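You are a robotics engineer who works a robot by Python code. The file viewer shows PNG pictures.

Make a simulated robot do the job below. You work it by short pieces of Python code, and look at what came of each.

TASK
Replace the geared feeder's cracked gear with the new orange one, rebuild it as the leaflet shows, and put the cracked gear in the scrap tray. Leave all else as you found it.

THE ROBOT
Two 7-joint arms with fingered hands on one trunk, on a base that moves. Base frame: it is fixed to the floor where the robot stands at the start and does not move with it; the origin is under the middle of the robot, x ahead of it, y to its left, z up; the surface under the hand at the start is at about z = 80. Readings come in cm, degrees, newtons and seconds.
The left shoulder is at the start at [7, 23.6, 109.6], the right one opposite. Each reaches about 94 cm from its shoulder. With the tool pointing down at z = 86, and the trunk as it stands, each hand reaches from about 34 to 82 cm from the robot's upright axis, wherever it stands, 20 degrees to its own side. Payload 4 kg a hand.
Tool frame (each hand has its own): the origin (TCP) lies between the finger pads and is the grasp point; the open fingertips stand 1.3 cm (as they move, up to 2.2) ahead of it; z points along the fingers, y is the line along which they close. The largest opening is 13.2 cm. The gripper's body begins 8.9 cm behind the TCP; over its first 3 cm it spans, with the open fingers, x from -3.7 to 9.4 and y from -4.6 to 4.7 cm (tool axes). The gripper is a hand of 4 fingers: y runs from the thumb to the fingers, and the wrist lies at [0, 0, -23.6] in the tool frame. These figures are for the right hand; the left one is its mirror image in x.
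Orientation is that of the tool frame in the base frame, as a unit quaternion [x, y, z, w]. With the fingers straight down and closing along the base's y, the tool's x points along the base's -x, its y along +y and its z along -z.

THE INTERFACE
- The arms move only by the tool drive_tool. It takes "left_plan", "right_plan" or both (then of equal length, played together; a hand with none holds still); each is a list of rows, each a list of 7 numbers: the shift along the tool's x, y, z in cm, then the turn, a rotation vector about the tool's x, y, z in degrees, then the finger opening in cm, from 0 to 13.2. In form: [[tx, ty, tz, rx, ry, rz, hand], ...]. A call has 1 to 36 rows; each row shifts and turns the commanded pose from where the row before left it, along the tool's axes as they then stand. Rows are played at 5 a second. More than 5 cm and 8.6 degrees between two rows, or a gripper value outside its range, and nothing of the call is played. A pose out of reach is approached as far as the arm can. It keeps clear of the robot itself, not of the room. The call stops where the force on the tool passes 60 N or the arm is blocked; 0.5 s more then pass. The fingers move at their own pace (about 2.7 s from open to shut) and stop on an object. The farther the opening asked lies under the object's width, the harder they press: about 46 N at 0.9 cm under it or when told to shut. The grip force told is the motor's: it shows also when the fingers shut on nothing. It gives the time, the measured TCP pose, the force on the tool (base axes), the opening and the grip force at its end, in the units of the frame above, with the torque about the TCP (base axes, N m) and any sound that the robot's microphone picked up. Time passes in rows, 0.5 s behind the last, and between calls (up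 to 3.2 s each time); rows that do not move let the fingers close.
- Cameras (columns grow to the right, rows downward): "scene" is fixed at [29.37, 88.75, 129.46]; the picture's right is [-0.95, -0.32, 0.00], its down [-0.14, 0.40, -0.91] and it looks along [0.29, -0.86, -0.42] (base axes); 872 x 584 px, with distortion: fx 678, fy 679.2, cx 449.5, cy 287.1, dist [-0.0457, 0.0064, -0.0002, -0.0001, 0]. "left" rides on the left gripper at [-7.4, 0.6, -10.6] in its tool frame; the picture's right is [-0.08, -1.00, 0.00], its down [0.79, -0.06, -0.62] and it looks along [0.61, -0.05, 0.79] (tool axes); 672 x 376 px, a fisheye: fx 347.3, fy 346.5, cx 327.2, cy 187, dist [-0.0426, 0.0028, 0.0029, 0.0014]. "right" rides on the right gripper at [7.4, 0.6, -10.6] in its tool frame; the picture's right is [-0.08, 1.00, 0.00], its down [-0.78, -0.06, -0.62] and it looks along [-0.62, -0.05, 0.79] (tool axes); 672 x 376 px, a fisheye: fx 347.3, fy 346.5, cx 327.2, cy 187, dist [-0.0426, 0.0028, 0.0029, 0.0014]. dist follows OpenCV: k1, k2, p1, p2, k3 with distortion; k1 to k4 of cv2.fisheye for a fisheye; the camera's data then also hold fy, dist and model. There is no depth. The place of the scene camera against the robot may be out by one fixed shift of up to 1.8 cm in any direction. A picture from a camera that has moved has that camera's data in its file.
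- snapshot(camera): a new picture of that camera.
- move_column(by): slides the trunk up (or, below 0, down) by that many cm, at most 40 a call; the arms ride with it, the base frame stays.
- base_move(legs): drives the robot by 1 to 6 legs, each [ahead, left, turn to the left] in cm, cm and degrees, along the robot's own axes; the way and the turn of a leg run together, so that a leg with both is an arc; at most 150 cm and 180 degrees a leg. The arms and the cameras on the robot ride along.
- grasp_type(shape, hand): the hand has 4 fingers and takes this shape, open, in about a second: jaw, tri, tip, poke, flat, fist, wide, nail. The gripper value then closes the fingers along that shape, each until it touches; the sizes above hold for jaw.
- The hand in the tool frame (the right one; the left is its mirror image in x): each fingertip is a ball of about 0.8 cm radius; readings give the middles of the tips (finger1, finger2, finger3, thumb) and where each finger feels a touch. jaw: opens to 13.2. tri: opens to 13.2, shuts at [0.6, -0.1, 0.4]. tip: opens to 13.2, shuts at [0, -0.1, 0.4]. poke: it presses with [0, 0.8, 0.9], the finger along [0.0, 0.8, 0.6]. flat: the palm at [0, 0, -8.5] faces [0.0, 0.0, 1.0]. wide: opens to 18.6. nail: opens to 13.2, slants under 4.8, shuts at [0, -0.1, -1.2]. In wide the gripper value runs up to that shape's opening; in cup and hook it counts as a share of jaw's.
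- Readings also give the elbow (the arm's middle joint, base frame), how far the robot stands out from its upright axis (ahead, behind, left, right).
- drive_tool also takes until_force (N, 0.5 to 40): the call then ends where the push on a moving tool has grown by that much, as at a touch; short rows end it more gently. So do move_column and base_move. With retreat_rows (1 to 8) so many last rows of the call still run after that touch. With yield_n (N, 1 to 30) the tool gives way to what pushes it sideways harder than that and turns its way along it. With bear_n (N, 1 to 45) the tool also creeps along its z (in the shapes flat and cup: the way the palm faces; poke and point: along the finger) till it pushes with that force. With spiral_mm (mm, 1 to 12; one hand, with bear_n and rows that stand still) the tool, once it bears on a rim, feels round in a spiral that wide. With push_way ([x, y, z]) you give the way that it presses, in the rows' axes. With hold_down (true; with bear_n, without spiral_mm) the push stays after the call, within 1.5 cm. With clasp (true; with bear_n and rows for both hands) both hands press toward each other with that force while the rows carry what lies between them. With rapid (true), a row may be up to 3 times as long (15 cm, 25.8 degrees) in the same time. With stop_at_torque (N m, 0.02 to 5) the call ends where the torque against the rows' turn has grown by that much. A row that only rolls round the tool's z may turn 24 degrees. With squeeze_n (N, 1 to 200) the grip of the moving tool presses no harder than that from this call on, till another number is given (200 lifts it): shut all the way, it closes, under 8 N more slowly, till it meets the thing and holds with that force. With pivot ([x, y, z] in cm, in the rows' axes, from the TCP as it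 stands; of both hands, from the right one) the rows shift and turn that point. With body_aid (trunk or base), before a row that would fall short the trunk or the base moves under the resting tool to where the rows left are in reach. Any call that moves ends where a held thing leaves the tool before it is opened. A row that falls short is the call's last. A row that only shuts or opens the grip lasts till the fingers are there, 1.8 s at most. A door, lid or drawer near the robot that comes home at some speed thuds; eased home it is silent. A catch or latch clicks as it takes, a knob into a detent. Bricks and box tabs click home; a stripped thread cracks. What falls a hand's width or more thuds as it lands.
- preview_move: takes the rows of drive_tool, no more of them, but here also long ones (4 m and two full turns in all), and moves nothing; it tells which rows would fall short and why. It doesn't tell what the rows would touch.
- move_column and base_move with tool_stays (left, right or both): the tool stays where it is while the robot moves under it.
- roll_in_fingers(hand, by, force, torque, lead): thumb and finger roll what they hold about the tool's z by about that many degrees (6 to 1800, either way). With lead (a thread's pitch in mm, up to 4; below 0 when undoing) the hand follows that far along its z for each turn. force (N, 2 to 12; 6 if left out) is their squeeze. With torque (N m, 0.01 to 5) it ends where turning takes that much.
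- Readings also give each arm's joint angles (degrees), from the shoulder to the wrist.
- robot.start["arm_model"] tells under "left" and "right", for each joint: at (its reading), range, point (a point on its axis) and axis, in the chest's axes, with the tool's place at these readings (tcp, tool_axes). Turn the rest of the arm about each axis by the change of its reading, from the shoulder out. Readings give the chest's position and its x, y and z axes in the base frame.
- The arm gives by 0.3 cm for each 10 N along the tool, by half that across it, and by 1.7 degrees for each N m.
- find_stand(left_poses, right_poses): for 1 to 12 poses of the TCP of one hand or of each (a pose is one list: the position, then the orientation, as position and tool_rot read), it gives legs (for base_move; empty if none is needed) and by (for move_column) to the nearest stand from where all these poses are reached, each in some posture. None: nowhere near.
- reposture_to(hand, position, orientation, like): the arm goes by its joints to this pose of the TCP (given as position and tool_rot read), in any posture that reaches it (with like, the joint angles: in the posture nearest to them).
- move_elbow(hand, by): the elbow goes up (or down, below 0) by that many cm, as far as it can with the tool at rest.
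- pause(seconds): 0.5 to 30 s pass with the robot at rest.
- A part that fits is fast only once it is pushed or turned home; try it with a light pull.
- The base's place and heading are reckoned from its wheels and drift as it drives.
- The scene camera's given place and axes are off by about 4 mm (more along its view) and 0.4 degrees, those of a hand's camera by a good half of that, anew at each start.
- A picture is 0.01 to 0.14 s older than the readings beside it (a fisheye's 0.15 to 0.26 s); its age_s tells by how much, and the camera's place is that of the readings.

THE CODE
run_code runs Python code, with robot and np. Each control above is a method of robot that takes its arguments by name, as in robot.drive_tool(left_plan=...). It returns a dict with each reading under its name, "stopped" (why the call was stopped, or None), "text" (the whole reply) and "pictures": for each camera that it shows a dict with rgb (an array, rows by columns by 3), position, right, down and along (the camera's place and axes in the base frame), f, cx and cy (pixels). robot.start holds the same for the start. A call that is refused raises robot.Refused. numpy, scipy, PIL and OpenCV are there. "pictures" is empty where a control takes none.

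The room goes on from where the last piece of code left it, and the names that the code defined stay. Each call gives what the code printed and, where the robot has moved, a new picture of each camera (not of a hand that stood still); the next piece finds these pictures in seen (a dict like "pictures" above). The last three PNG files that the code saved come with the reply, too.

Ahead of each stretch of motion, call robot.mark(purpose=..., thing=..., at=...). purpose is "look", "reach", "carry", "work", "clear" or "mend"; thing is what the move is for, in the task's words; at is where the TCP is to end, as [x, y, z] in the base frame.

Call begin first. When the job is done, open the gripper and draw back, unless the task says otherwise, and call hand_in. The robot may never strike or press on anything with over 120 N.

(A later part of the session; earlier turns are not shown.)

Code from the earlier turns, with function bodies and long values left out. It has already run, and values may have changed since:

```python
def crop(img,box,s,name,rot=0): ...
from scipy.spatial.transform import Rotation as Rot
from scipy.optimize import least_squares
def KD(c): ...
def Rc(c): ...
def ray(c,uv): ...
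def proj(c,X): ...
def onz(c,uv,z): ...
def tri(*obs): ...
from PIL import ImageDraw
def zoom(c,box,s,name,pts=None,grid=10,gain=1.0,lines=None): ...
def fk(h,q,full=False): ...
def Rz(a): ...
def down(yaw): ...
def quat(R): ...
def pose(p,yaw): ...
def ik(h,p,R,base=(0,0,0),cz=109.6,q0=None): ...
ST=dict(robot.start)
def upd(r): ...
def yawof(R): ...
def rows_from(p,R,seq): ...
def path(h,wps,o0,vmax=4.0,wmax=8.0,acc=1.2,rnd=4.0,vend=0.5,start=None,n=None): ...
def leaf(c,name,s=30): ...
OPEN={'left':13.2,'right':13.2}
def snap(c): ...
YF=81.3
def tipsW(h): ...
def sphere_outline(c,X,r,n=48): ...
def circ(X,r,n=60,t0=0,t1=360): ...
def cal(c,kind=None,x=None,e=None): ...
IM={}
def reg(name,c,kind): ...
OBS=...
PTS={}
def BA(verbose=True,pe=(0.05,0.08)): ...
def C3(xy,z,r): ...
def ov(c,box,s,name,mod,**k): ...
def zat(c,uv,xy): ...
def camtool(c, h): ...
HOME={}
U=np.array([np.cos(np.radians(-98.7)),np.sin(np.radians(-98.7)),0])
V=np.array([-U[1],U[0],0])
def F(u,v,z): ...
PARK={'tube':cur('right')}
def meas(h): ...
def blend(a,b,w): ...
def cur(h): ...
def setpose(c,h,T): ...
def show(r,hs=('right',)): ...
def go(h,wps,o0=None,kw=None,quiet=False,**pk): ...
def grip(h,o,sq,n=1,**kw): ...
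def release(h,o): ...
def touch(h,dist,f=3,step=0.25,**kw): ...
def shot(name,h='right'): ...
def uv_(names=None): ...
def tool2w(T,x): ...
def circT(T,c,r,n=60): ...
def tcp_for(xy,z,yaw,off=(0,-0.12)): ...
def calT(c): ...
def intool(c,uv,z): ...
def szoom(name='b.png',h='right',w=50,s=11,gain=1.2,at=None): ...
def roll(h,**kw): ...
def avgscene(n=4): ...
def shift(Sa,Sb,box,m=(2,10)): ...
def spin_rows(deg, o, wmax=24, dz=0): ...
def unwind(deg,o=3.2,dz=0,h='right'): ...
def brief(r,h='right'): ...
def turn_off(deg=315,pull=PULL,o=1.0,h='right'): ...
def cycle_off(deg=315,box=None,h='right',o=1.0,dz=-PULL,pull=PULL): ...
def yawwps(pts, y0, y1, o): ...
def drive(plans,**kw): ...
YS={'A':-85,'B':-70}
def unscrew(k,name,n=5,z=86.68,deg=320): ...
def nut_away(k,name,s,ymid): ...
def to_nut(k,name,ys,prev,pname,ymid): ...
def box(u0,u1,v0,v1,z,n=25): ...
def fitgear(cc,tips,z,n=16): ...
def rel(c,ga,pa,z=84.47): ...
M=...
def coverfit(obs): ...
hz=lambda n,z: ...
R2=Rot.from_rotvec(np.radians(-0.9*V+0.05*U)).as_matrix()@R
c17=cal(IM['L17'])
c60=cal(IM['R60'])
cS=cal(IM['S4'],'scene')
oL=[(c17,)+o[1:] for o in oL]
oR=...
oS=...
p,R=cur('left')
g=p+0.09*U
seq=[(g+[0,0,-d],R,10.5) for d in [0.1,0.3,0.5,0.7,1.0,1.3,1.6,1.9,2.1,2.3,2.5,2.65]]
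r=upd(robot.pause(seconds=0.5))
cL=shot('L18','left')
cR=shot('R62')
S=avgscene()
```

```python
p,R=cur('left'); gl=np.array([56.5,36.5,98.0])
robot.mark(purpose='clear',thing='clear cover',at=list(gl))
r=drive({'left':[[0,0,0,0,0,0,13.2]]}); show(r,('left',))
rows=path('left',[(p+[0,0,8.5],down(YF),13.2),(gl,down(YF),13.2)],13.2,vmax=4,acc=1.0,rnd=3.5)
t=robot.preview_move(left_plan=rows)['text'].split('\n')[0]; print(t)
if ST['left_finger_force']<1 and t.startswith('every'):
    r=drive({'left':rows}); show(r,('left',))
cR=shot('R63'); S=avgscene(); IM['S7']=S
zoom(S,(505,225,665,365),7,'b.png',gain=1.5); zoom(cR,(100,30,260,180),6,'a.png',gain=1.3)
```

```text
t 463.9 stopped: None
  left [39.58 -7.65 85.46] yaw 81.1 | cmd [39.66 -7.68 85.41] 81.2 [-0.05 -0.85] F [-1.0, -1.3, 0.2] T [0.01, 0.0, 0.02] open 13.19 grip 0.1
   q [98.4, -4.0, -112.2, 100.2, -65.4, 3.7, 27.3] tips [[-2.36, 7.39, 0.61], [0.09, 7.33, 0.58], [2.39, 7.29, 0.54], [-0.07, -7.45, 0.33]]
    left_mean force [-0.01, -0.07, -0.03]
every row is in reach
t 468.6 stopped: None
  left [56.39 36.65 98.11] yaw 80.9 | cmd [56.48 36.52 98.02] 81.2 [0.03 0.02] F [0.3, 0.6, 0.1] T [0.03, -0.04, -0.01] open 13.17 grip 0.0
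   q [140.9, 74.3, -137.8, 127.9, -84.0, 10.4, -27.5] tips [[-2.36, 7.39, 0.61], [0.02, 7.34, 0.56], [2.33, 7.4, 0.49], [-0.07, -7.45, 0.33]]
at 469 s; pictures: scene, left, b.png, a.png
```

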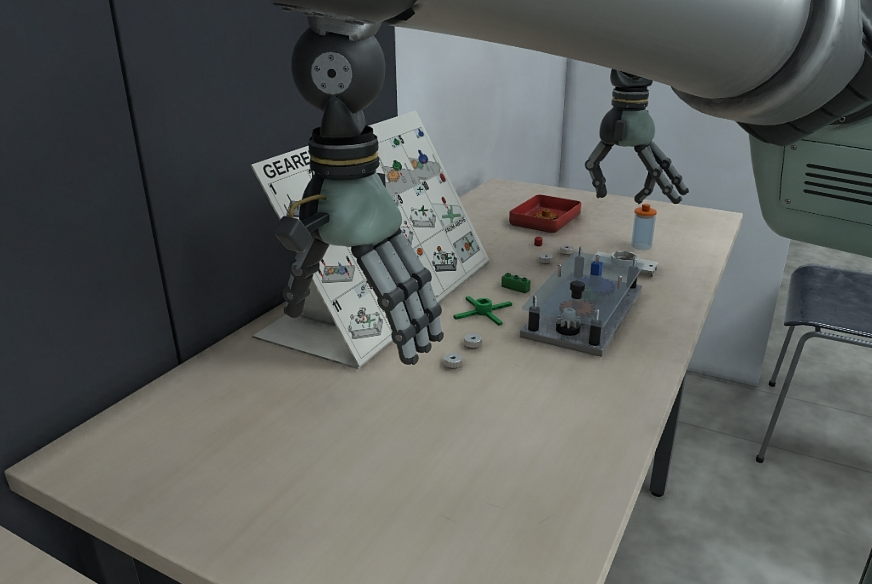

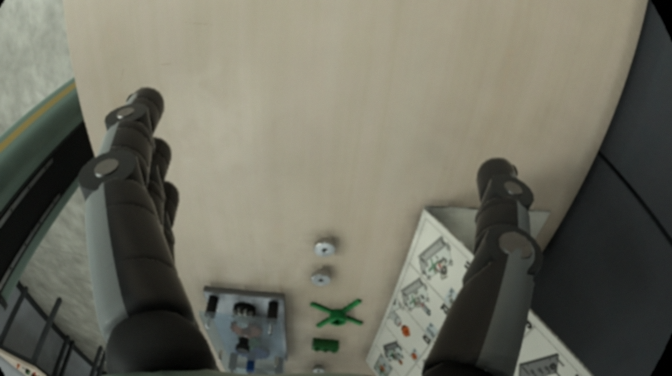

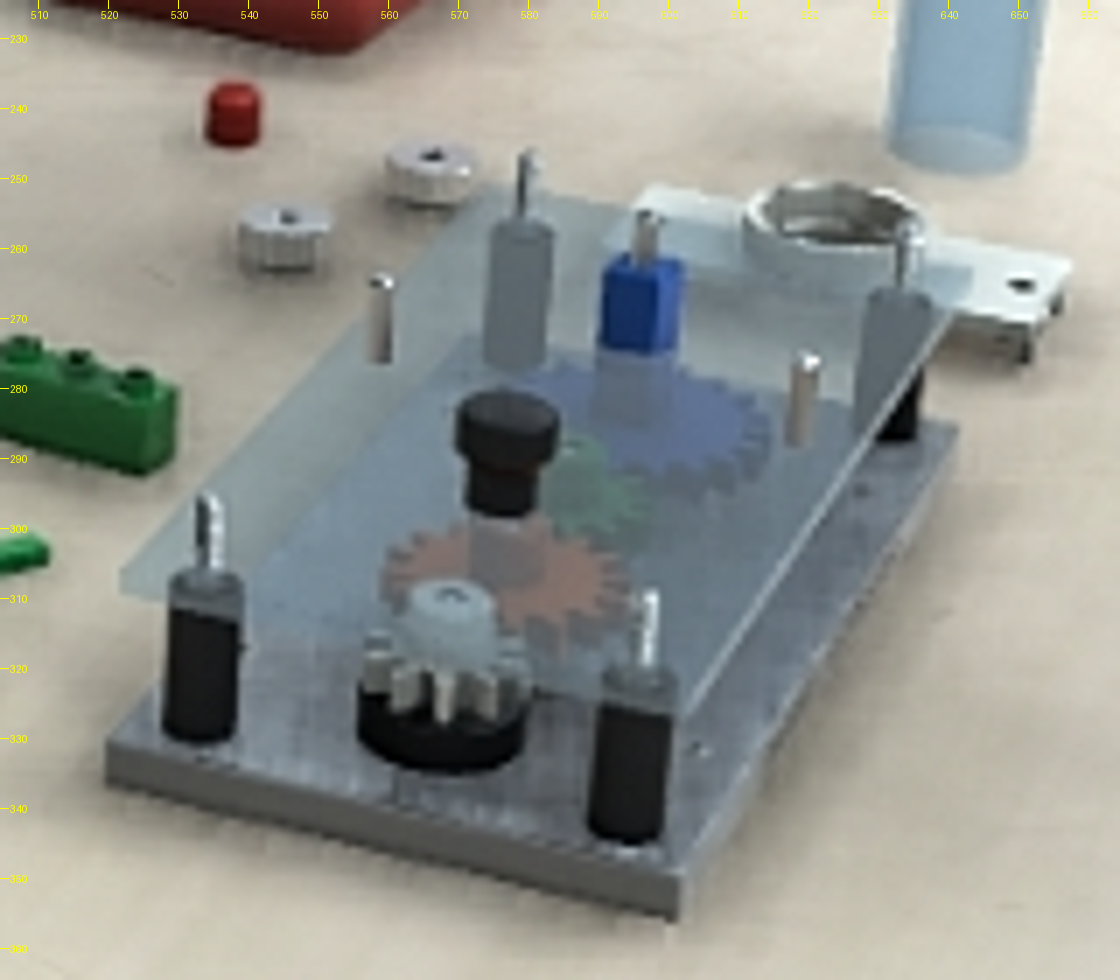

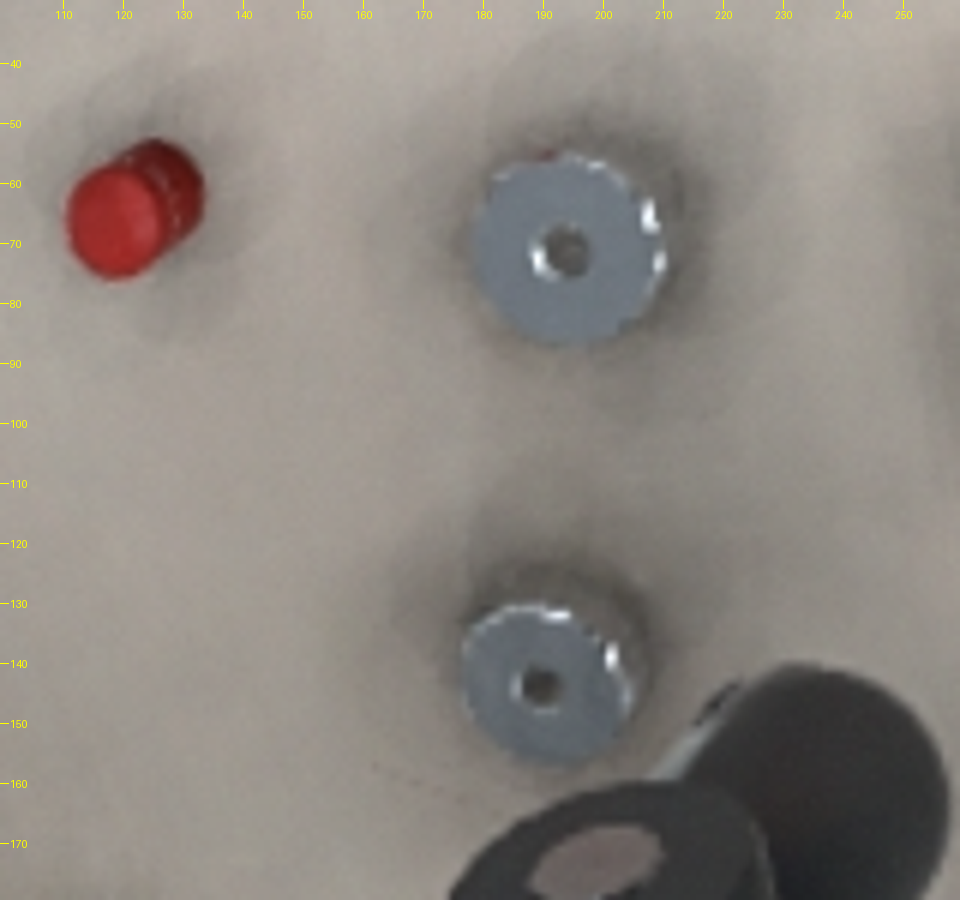

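```python
from PIL import Image
def mosaic(names,box,s,name,gain=1.3,cols=3):
    ims=[]
    for n in names:
        zoom(IM[n],box,s,'_t.png',gain=gain); im=Image.open('_t.png').copy(); ImageDraw.Draw(im).text((40,40),n,fill=(0,255,0)); ims.append(im)
    w,h=ims[0].size; rows=(len(ims)+cols-1)//cols; o=Image.new('RGB',(w*min(cols,len(ims)),h*rows))
    for i,im in enumerate(ims): o.paste(im,((i%cols)*w,(i//cols)*h))
    o.save(name)
mosaic(['RhD','R40','RLD','R41','RDp','RCp'],(250,60,410,220),3.4,'a.png')
import os; os.remove('_t.png')
for k in 'ABCD': print(k,np.round(HOME[k][0],2),round(yawof(HOME[k][1]),1),np.round(PTS[k],2),np.round((PTS[k]-HOME[k][0])@HOME[k][1],2), np.round(PARK[k][0],2))
for n in ['RhD','R40','RLD','R41','RDp','RCp','RBp','RA']: print(n,np.round(IM[n]['tool'][0],2),round(yawof(IM[n]['tool'][1]),1),IM[n]['tips'].tolist())
```

```text
A [45.74  1.61 87.27] -129.6 [45.77  1.61 86.53] [0.02 0.02 0.73] [53.66  7.27 81.64]
B [36.62  3.06 87.23] -110.1 [36.69  3.   86.54] [-0.03  0.09  0.68] [54.56 13.17 81.47]
C [ 42.55 -19.46  87.29] -150.0 [ 42.6  -19.47  86.52] [0.04 0.04 0.77] [ 49.99 -26.59  81.51]
D [ 33.47 -18.09  87.23] -140.9 [ 33.53 -18.1   86.53] [0.04 0.04 0.69] [ 47.07 -32.23  81.61]
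RhD [ 33.39 -18.14  88.27] -100.9 [[2.34, 2.48, 0.56], [-0.01, 2.52, 0.44], [-2.3, 2.35, 0.46], [-0.1, -2.78, 0.27]]
R40 [ 33.44 -18.04  87.22] -140.9 [[2.33, 0.68, 0.24], [0.02, 2.0, 0.63], [-2.31, 0.81, 0.32], [0.01, -1.67, 0.33]]
RLD [ 33.4  -17.96  89.76] -141.0 [[2.37, 0.65, 0.32], [-0.05, 2.12, 0.63], [-2.29, 0.72, 0.31], [0.04, -1.55, 0.25]]
R41 [ 47.07 -32.25  81.61] 81.3 [[2.33, 0.68, 0.28], [0.03, 1.99, 0.52], [-2.28, 0.77, 0.39], [-0.04, -1.69, 0.41]]
RDp [ 47.07 -32.25  81.61] 81.3 [[2.31, 2.55, 0.46], [0.0, 2.64, 0.59], [-2.38, 2.44, 0.43], [0.07, -2.72, 0.37]]
RCp [ 49.99 -26.61  81.51] 81.4 [[2.33, 2.38, 0.45], [-0.01, 2.52, 0.44], [-2.3, 2.35, 0.46], [-0.1, -2.78, 0.27]]
RBp [54.55 13.16 81.5 ] 81.4 [[2.32, 2.52, 0.45], [0.01, 2.67, 0.55], [-2.28, 2.35, 0.53], [0.02, -2.68, 0.35]]
RA [53.64  7.27 81.65] 81.2 [[2.32, 2.43, 0.61], [-0.01, 2.63, 0.52], [-2.3, 2.4, 0.46], [0.03, -2.69, 0.27]]
at 469 s; pictures: a.png
```

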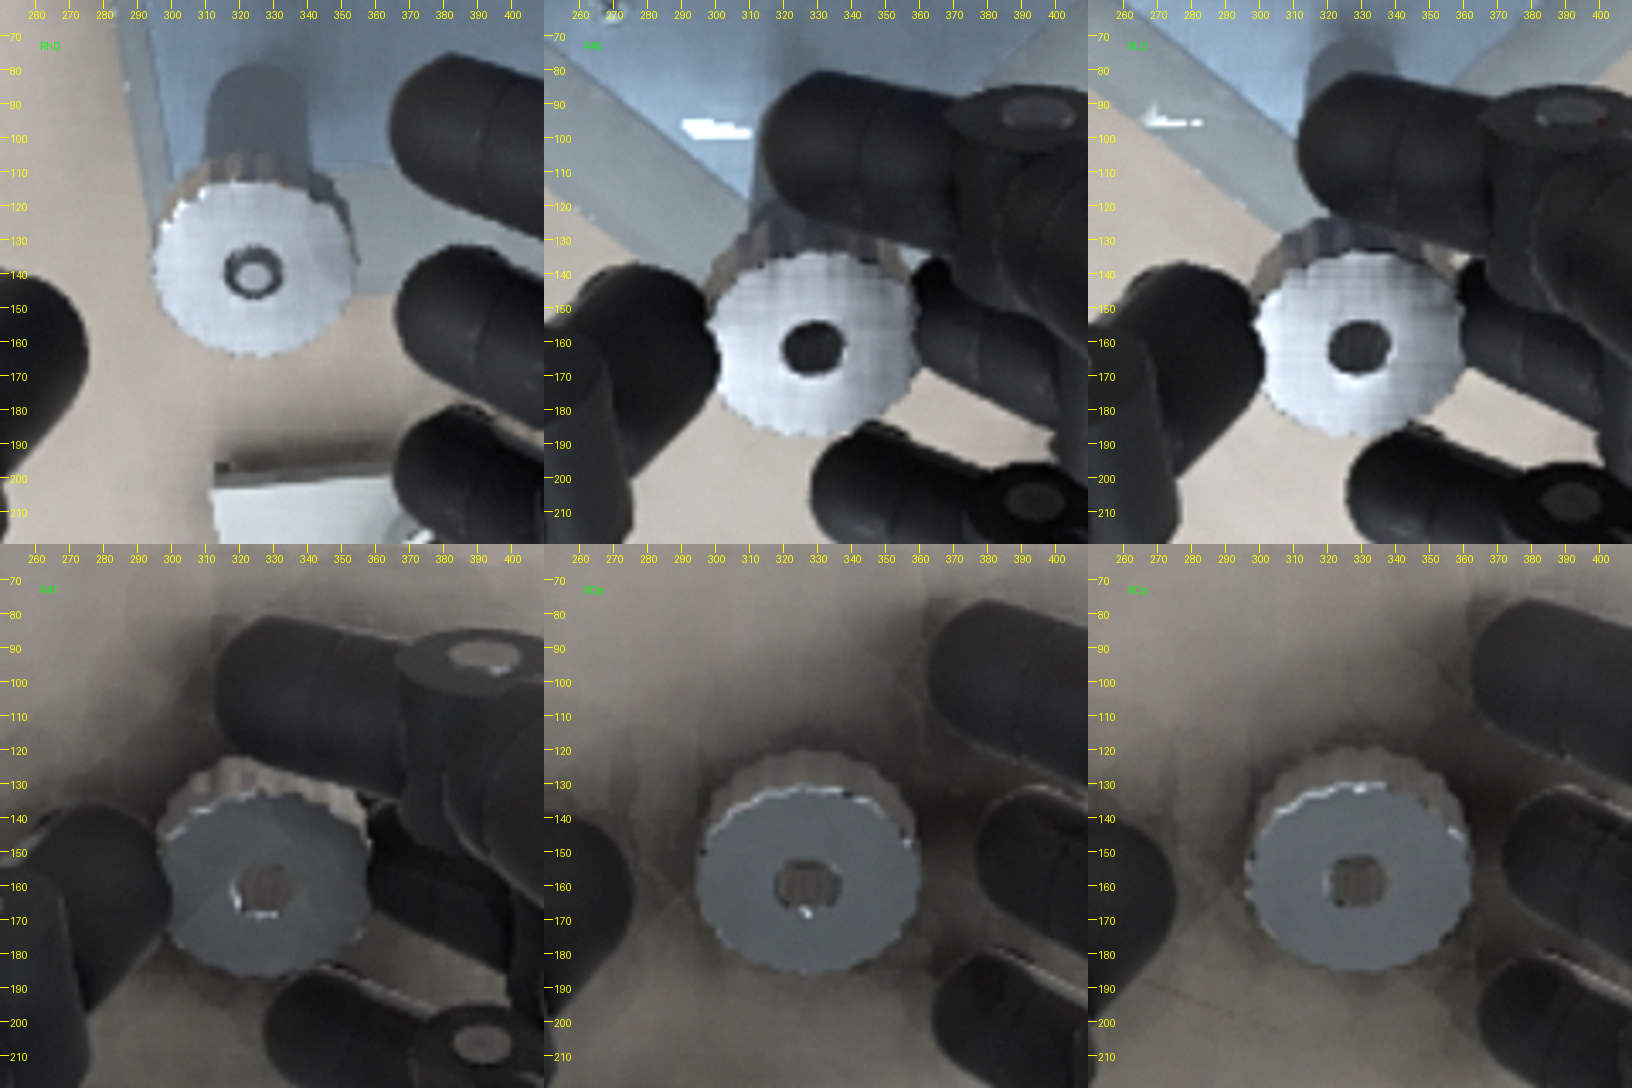

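```python
P0,R0=PARK['D']; R0=down(YF)
robot.mark(purpose='reach',thing='thumb nut',at=list(P0))
r=upd(robot.grasp_type(shape='jaw',hand='right')); OPEN['right']=13.2
rows=path('right',[(P0+[0,0,7],R0,3.4),(P0+[0,0,1.6],R0,3.4)],3.4,vmax=2.2,acc=0.7,rnd=4)
print(len(rows))
r=drive({'right':rows}); show(r)
r=upd(robot.pause(seconds=0.5)); c=shot('R64'); zoom(c,(250,60,410,220),6,'a.png',gain=1.3)
NT=81.3
print('ref in hand',intool(IM['R41'],(327.5,161),NT),intool(IM['RDp'],(327,159.5),NT))
```

```text
9
t 471.8 stopped: None
  right [ 47.01 -32.21  83.14] yaw 81.5 | cmd [ 47.06 -32.22  83.2 ] 81.3 [-0.04  0.02] F [-0.2, 0.2, -0.1] T [0.01, 0.02, 0.01] open 3.73 grip 6.2
   q [98.4, 38.8, -122.7, 88.2, -62.8, 7.4, -55.0] tips [[2.38, 2.42, 0.48], [-0.04, 2.37, 0.47], [-2.33, 2.4, 0.46], [0.02, -3.02, 0.31]]
ref in hand [-0.19  0.21  0.31] [-0.12  0.19  0.31]
at 472 s; pictures: scene, right, a.png
```

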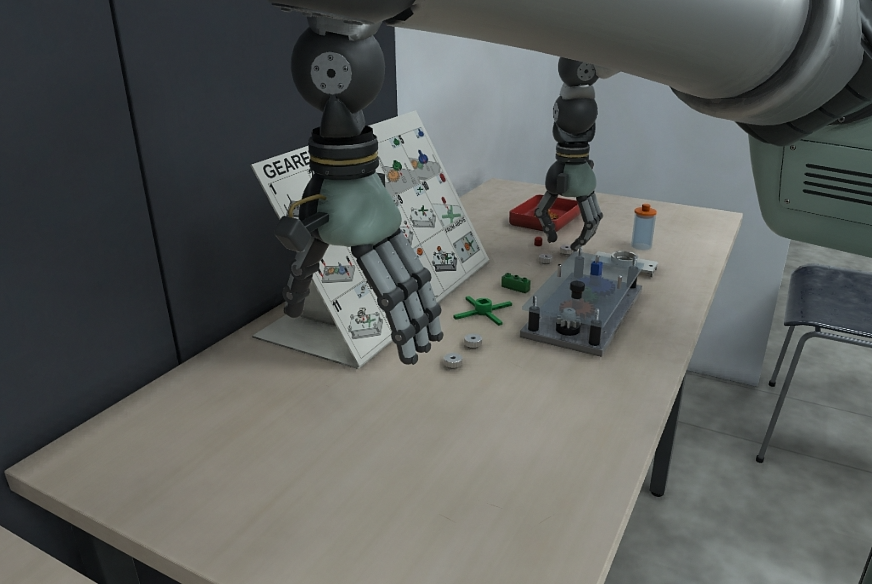

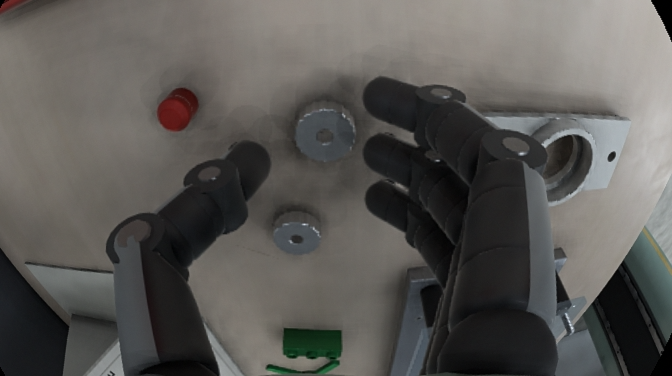

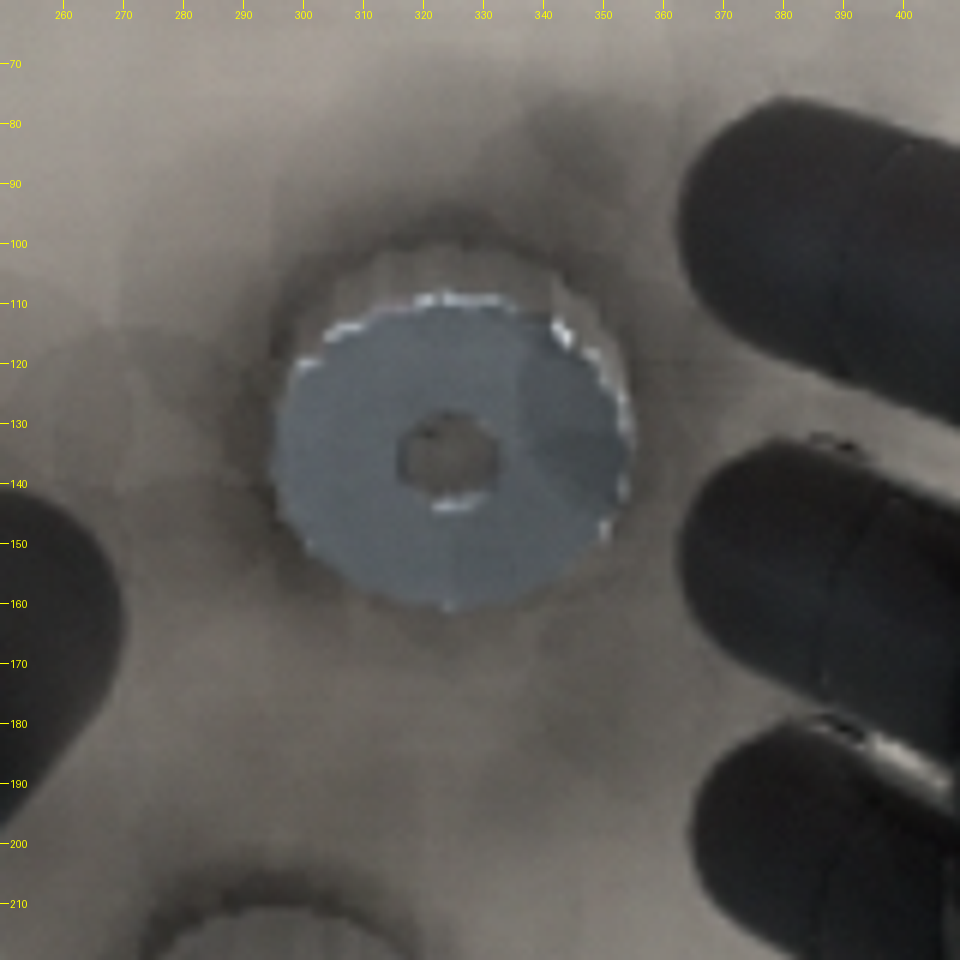

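```python
def pick_nut(c,uv):
    d=intool(c,uv,NT); print('nut in tool',d)
    p,R=cur('right'); g=p+R@np.array([d[0]+0.06,d[1]-0.1,0]); g[2]=81.66
    r=go('right',[(g+[0,0,0.6],R,3.3),(g,R,3.2)],vmax=0.8,rnd=0.5,vend=0.3,kw=dict(until_force=3),quiet=True); brief(r)
    r=drive({'right':[[0,0,0,0,0,0,1.0]]*3},squeeze_n=14)
    if ST['right_finger_force']<8: r=upd(robot.pause(seconds=0.6))
    brief(r); return r
def carry_nut(k,yend,zc=89.9):
    p,R=cur('right'); y0=yawof(R); Re=down(yend)
    g=np.r_[PTS[k][:2],88.55]-Re@np.array([-0.08,0.22,0])
    robot.mark(purpose='carry',thing='thumb nut',at=[g[0],g[1],87.2])
    a=np.array([p[0],p[1],zc]); b=np.array([g[0],g[1],zc])
    wps=[(p+[0,0,3],R,1.0),(a,down(y0+0.25*(yend-y0)),1.0),(b,down(yend-8),1.0),(g,Re,1.0,0.8)]
    rows=path('right',wps,1.0,wmax=18,vmax=3,rnd=2.5,vend=0.3); t=robot.preview_move(right_plan=rows)['text'].split('\n')[0]; print(len(rows),t)
    if not t.startswith('every'): return
    r=drive({'right':rows},rapid=True); r=upd(robot.pause(seconds=0.5)); brief(r); print(ST['right_joint angles'])
    c=shot('RN'+k); return c
r=pick_nut(IM['R64'],(324.5,135.5)); shot('R65')
print(YS)
if ST['right_finger_force']>8:
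    c=carry_nut('D',YS['D']+320)
    mosaic(['R65','RND'],(250,60,410,220),4.5,'a.png'); szoom('b.png',w=40,s=12,at=PTS['D'])
```

```text
nut in tool [0.05 0.1  1.88]
t 473.4 None p [47.09, -32.27, 81.7] cmd [ 47.05 -32.32  81.67] Fmean None F [-0.3, 0.9, -0.3] T [-0.02, -0.02, 0.02] grip 0.1 touch None j7 -54.9 
t 474.9 None p [47.08, -32.24, 81.71] cmd [ 47.05 -32.32  81.67] Fmean [-0.03, 0.03, 0.39] F [0.0, 0.0, 0.4] T [0.03, 0.01, -0.01] grip 14.3 touch [None, [0.01, 1.68, 0.58], None, [-0.03, -0.79, 0.25]] j7 -54.9 
{'A': -85, 'B': -70, 'C': -110, 'D': -101}
13 every row is in reach
t 478.6 None p [33.36, -17.88, 88.57] cmd [ 33.43 -17.88  88.55] Fmean [0.15, 0.12, -0.44] F [-1.4, -0.1, 0.7] T [0.01, 0.04, -0.02] grip 13.6 touch [None, [-0.01, 1.6, 0.61], None, [-0.02, -0.89, 0.36]] j7 -157.6 
[110.4, 42.5, -125.0, 131.9, -64.6, -2.5, -157.6]
at 479 s; pictures: scene, right, _t.png, a.png, b.png
```

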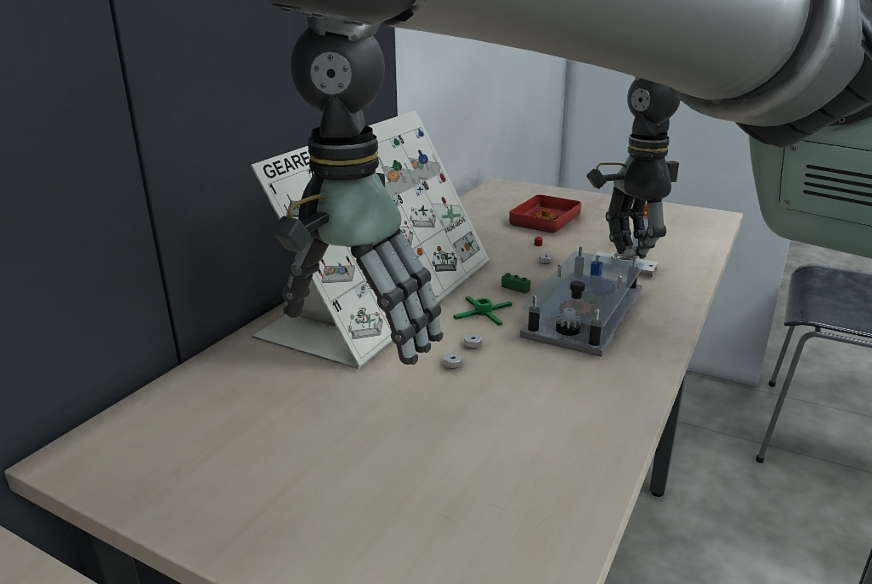

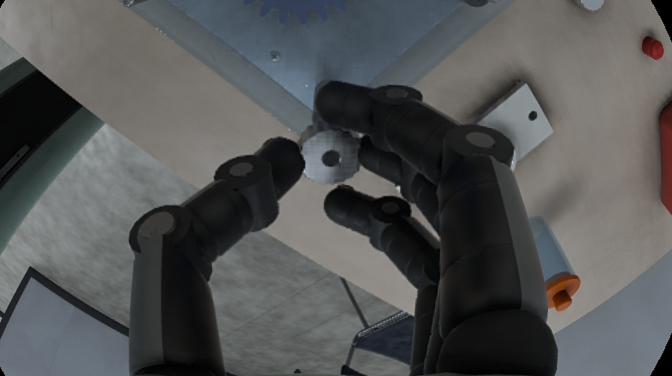

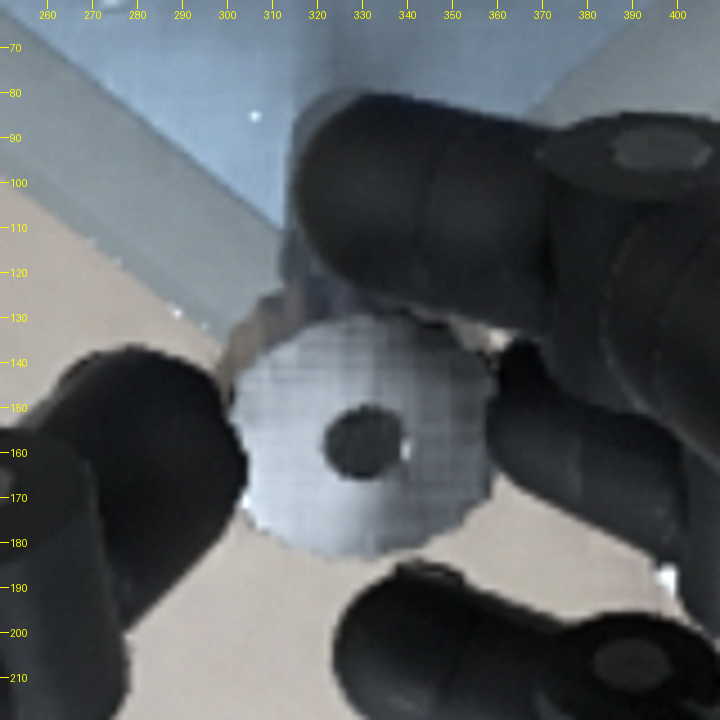

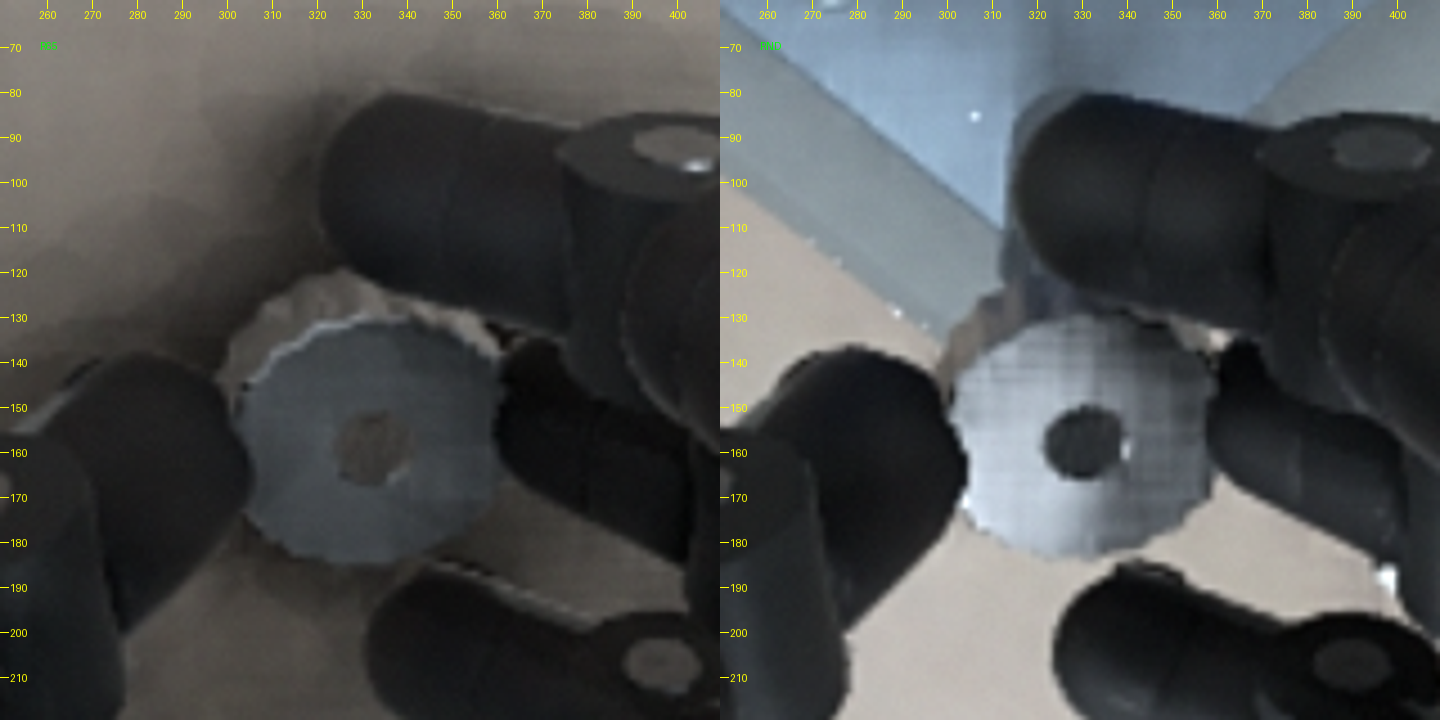

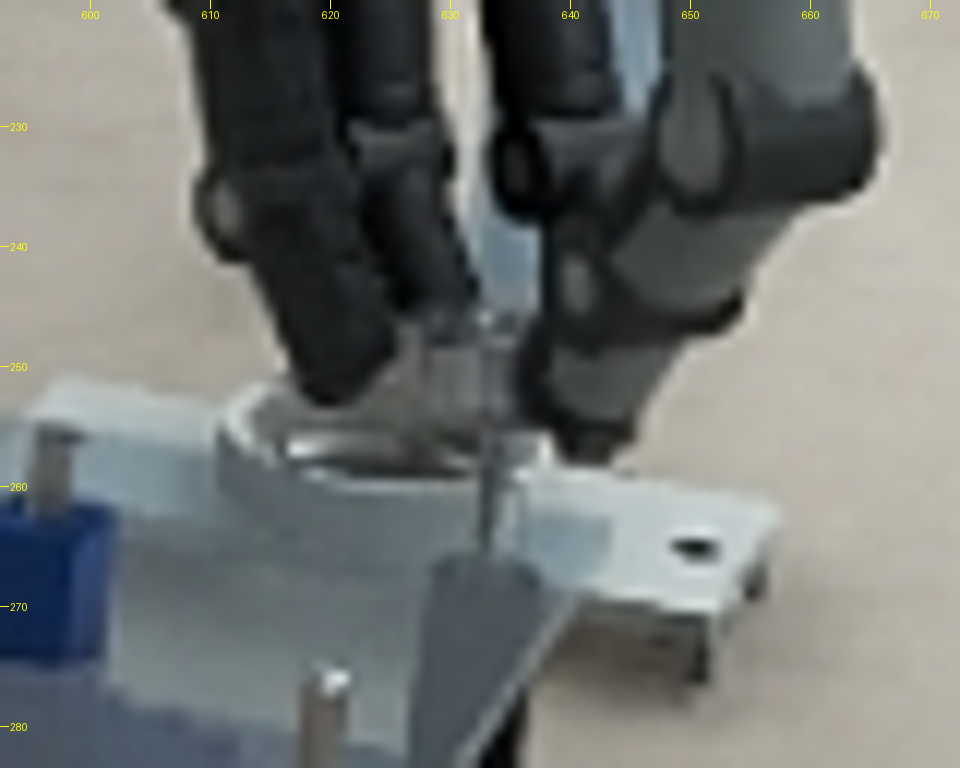

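```python
import cv2
def mosaic(names,box,s,name,gain=1.3,cols=3):
    ims=[]
    for n in names:
        zoom(IM[n],box,s,name,gain=gain); im=Image.open(name).copy(); ImageDraw.Draw(im).text((40,40),n,fill=(0,255,0)); ims.append(im)
    w,h=ims[0].size; rows=(len(ims)+cols-1)//cols; o=Image.new('RGB',(w*min(cols,len(ims)),h*rows))
    for i,im in enumerate(ims): o.paste(im,((i%cols)*w,(i//cols)*h))
    o.save(name)
mosaic(['R40','RND'],(0,0,672,376),1.7,'a.png',cols=1,gain=1.2)
```

```text
at 479 s; pictures: a.png
```

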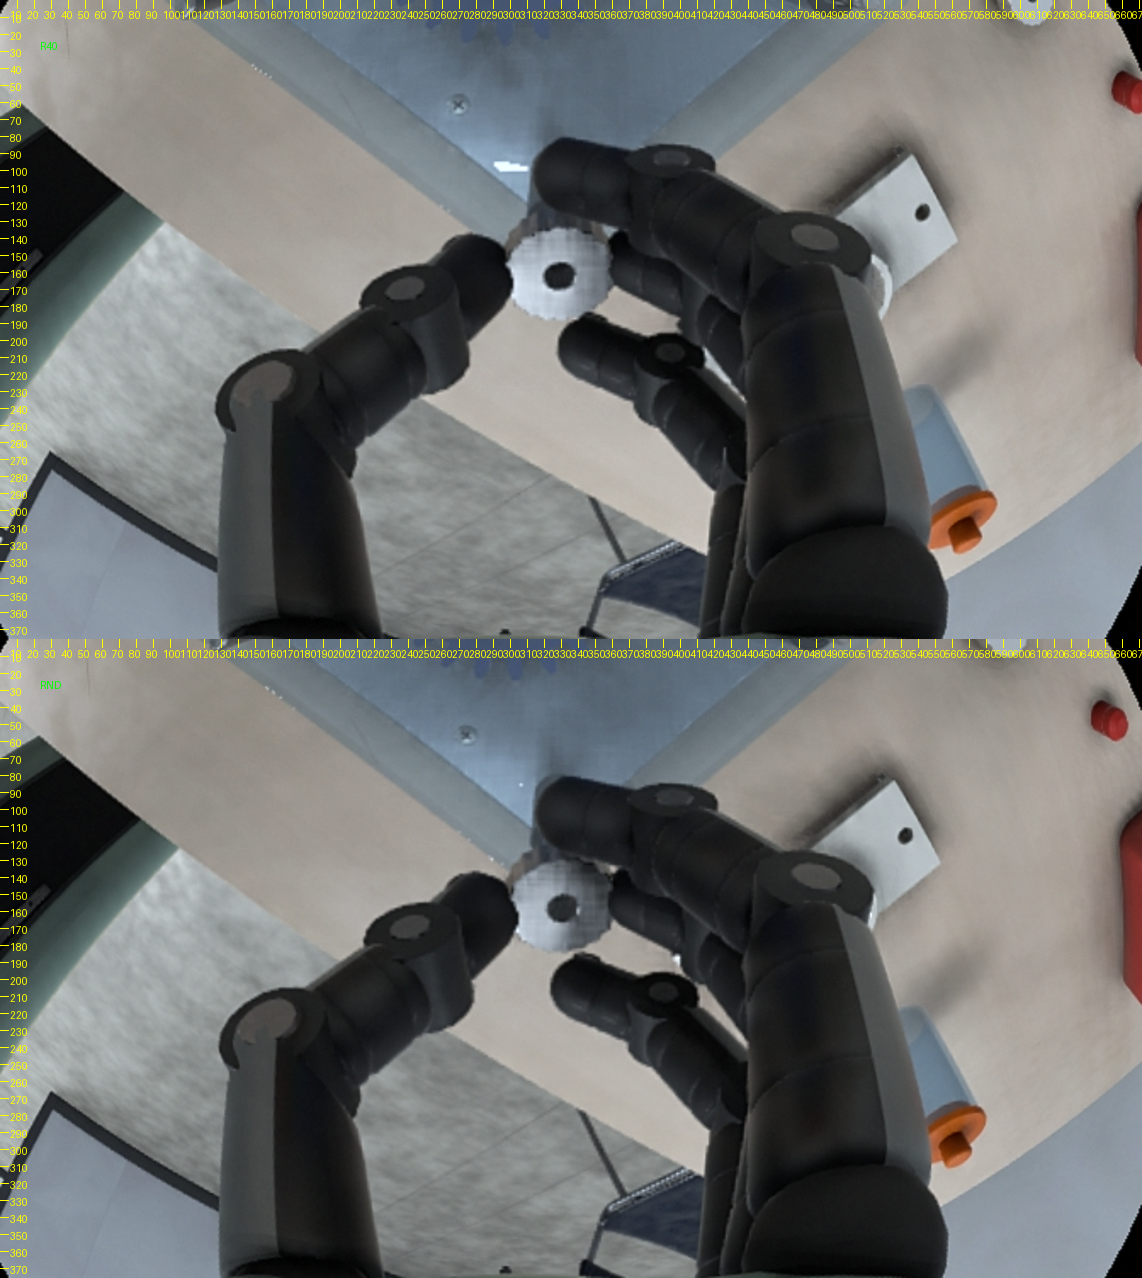

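```python
def gray(c): return cv2.GaussianBlur(c['rgb'].astype(np.float32).mean(2),(0,0),0.6)
def match(cr,cn,uv,z,h=8,sr=7):
    A,B=calT(cr),calT(cn); X=onz(A,uv,z); q=proj(B,X); q0=np.round(q)
    gx,gy=np.meshgrid(np.arange(-h,h+1),np.arange(-h,h+1)); G=np.c_[gx.ravel(),gy.ravel()]+q0
    W=proj(A,onz(B,G,z)).reshape(2*h+1,2*h+1,2).astype(np.float32)
    T=cv2.remap(gray(cr),W[...,0],W[...,1],cv2.INTER_CUBIC,borderMode=cv2.BORDER_REPLICATE)
    N=cv2.getRectSubPix(gray(cn),(2*(h+sr)+1,)*2,tuple(map(float,q0)))
    m=cv2.matchTemplate(N,T,cv2.TM_CCOEFF_NORMED); j,i=np.unravel_index(m.argmax(),m.shape)
    def sp(a): return 0 if len(a)<3 else 0.5*(a[0]-a[2])/(a[0]-2*a[1]+a[2]-1e-9)
    d=np.array([i-sr+sp(m[j,max(i-1,0):i+2]),j-sr+sp(m[max(j-1,0):j+2,i])])
    return X,q+d,float(m.max())
def relpose(cr,cn,marks,verbose=True,rs=0.12):
    Ms=[match(cr,cn,uv,z) for uv,z in marks]; Ms=[m for m in Ms if m[2]>0.7]
    X=np.array([m[0] for m in Ms]); Q=np.array([m[1] for m in Ms])
    f=lambda e:np.r_[((proj(cal(cn,e=e),X)-Q)/0.4).ravel(),e[:3]/0.2,e[3:]/rs]
    s=least_squares(f,np.zeros(6),loss='soft_l1')
    if verbose: print(len(Ms),'marks; err',np.round(s.x,2),'res',np.round(proj(cal(cn,e=s.x),X)-Q,1).tolist(),[round(m[2],2) for m in Ms])
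    return cal(cn,e=s.x)
def nut_offset(cr,uvr,cn,uvn,marks,hr=0.3,hn=0.35):
    st=onz(calT(cr),uvr,cr['tool'][0][2]-hr); cc=relpose(cr,cn,marks)
    dz=cc['position'][2]-calT(cn)['position'][2]
    nt=onz(cc,uvn,cn['tool'][0][2]+dz-hn); d=st-nt; d[2]=0
    print('stud',st,'nut',nt,'move',np.round(d,2),'in tool',np.round(d@cn['tool'][1],2)); return d
mk=[((269,61),81.33),((542,125),81.3),((563,141.5),81.3),((536.5,90.5),81.3),((568,316),89.3),((352,349),45),((30,266),30)]
d=nut_offset(IM['R40'],(329,162),IM['RND'],(330.3,157.8),mk)
print('by the arm alone',PTS['D']-onz(calT(IM['RND']),(330.3,157.8),IM['RND']['tool'][0][2]-0.35), intool(IM['RND'],(330.3,157.8),IM['RND']['tool'][0][2]-0.35))
```

```text
7 marks; err [ 0.05 -0.04 -0.    0.01  0.12  0.19] res [[-0.2, -0.0], [0.1, 0.0], [0.3, 0.1], [0.1, 0.1], [-0.4, -0.9], [-0.0, 0.5], [0.2, -0.3]] [0.94, 0.98, 0.98, 0.99, 0.98, 0.98, 0.99]
stud [ 33.42 -18.39  86.92] nut [ 33.63 -18.22  88.18] move [-0.21 -0.17  0.  ] in tool [-0.27  0.    0.  ]
by the arm alone [-0.03  0.08 -1.67] [-0.08  0.32  0.35]
at 479 s; pictures: none, as the robot has not moved
```

```python
def spacer(k,r=0.68): return [C3(PTS[k],81.3,r),C3(PTS[k],84.7,r),C3(PTS[k],86.5,0.28)]
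ims=[]
for n in ('RhD','R40','RLD','RND'):
    c=IM[n]; cc=calT(c)
    zoom(c,(255,35,385,190),4.5,'a.png',lines=[proj(cc,m) for m in spacer('D')+[C3(PTS['scrD'],81.33,0.35)]],gain=1.5); ims.append(Image.open('a.png').copy())
w,h=ims[0].size; o=Image.new('RGB',(2*w,2*h))
for i,im in enumerate(ims): o.paste(im,((i%2)*w,(i//2)*h))
o.save('a.png')
```

```text
at 479 s; pictures: a.png
```

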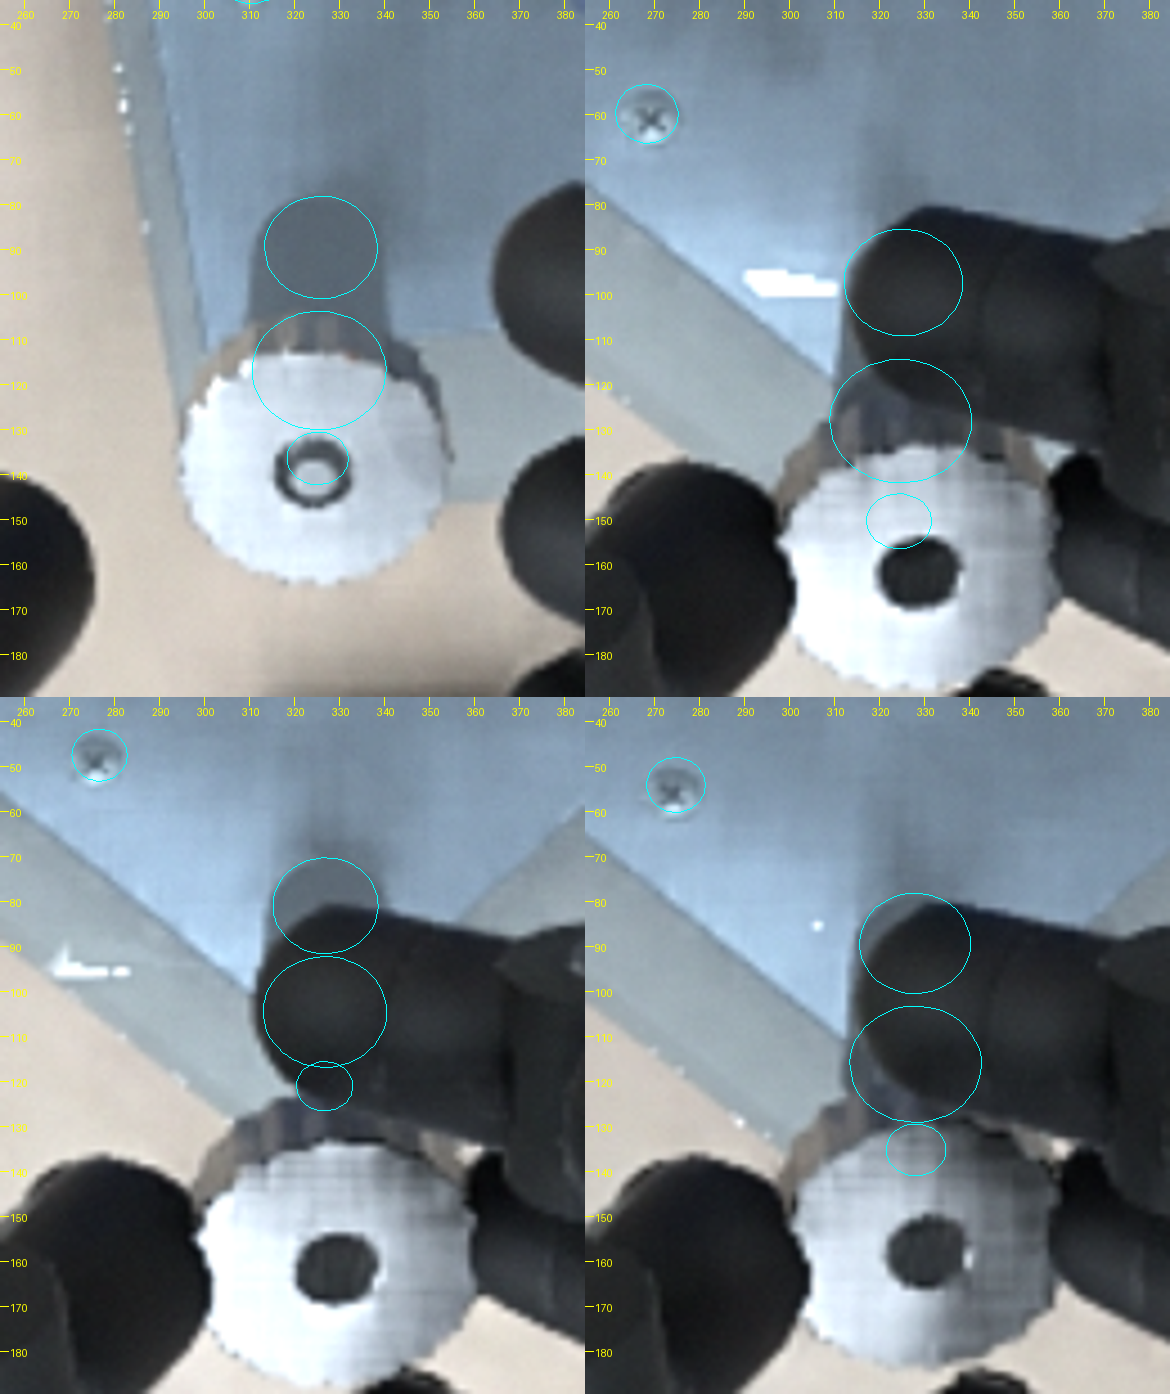

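```python
cn=IM['RND']
mk2=[((274.5,56),81.33),((532.5,116),81.3),((552.5,131.5),81.3),((525.5,82.5),81.3),((300,20),83.15),((318,15),83.15),((283,17),83.15),((131,2),87.2)]
for uv,z in mk2:
    X=onz(calT(cn),uv,z); print(np.round(proj(calT(IM['RhD']),X)),end=' ')
cc=relpose(cn,IM['RhD'],mk2,rs=0.15)
st=onz(cc,(324.3,139.7),86.54); nt=onz(calT(cn),(330.3,157.8),cn['tool'][0][2]-0.35)
print(st,nt,(st-nt)@cn['tool'][1])
# absolute, from the screw alone
X=onz(calT(cn),(274.3,56),81.33); sh=X-PTS['scrD']; print('shift',sh,(PTS['D']+sh-nt)@cn['tool'][1],(PTS['stD']+sh-nt)@cn['tool'][1])
Image.fromarray(IM['RhD']['rgb']).resize((1008,564)).save('a.png')
```

```text
[309.  30.] [457. 215.] [462. 235.] [472. 188.] [366.  23.] [382.  31.] [355.  10.] [ 280. -110.] 4 marks; err [ 0.    0.04  0.1   0.03 -0.06  0.02] res [[-0.8, -0.7], [0.5, 0.6], [-6.5, -6.1], [1.7, 3.2]] [0.74, 0.8, 0.84, 0.74]
[ 33.44 -18.26  86.54] [ 33.56 -18.18  88.21] [-0.14 -0.01  1.67]
shift [-0.1  -0.04  0.02] [-0.07 -0.12  1.65] [-0.13 -0.05  1.55]
at 479 s; pictures: a.png
```

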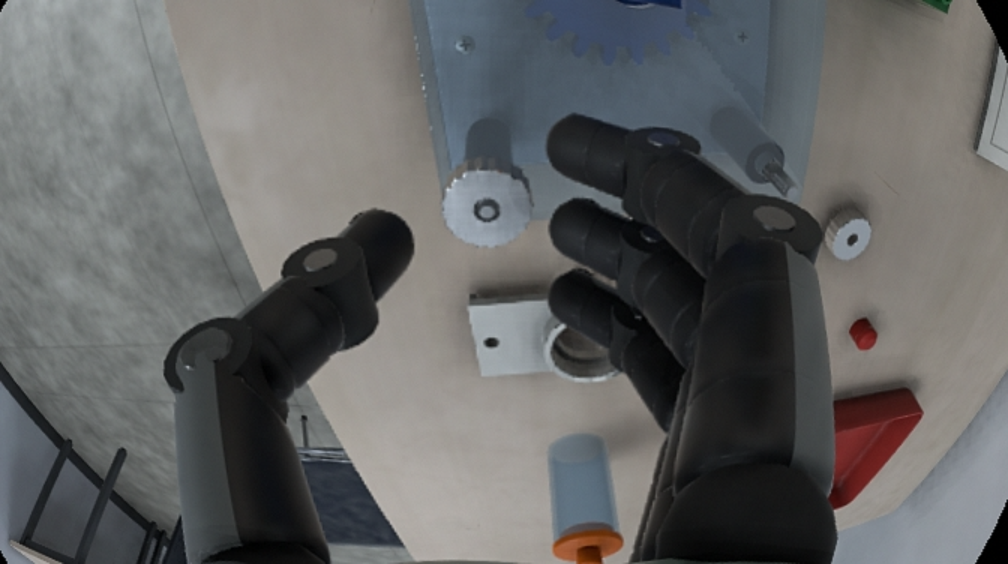

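```python
def drop_nut(dx,dy,zend=86.85,f=3):
    p,R=cur('right'); g=p+R@np.array([dx,dy,0])
    zs=list(np.arange(p[2]-0.1,zend,-0.2))
    r=drive({'right':rows_from(p,R,[(np.array([g[0],g[1],z]),R,1.0) for z in zs])},until_force=f)
    s=r['stopped']; r=upd(robot.pause(seconds=0.5)); print(s); brief(r); print('F tool',np.round(np.array(r['right_mean force'])@R,1)); return r
robot.mark(purpose='work',thing='thumb nut',at=[*PTS['D'][:2],86.7])
r=drop_nut(-0.15,-0.04)
shot('R66'); mosaic(['RND','R66'],(250,40,410,220),4.5,'a.png'); szoom('b.png',w=40,s=12,at=PTS['D'])
```

```text
stopped in row 9 (right hand): the force on the tool changed by as much as was asked; the commanded pose now lies on the row's line, as far along as the tool got
t 481.5 None p [33.47, -17.97, 87.18] cmd [ 33.32 -17.94  87.17] Fmean [1.09, -2.59, 1.55] F [1.0, -2.2, 1.0] T [-0.05, -0.03, 0.01] grip 13.9 touch [None, [-0.01, 1.51, 0.64], None, [0.01, -1.05, 0.44]] j7 -158.1 
F tool [-0.8  2.7 -1.5]
at 481 s; pictures: scene, right, a.png, b.png
```

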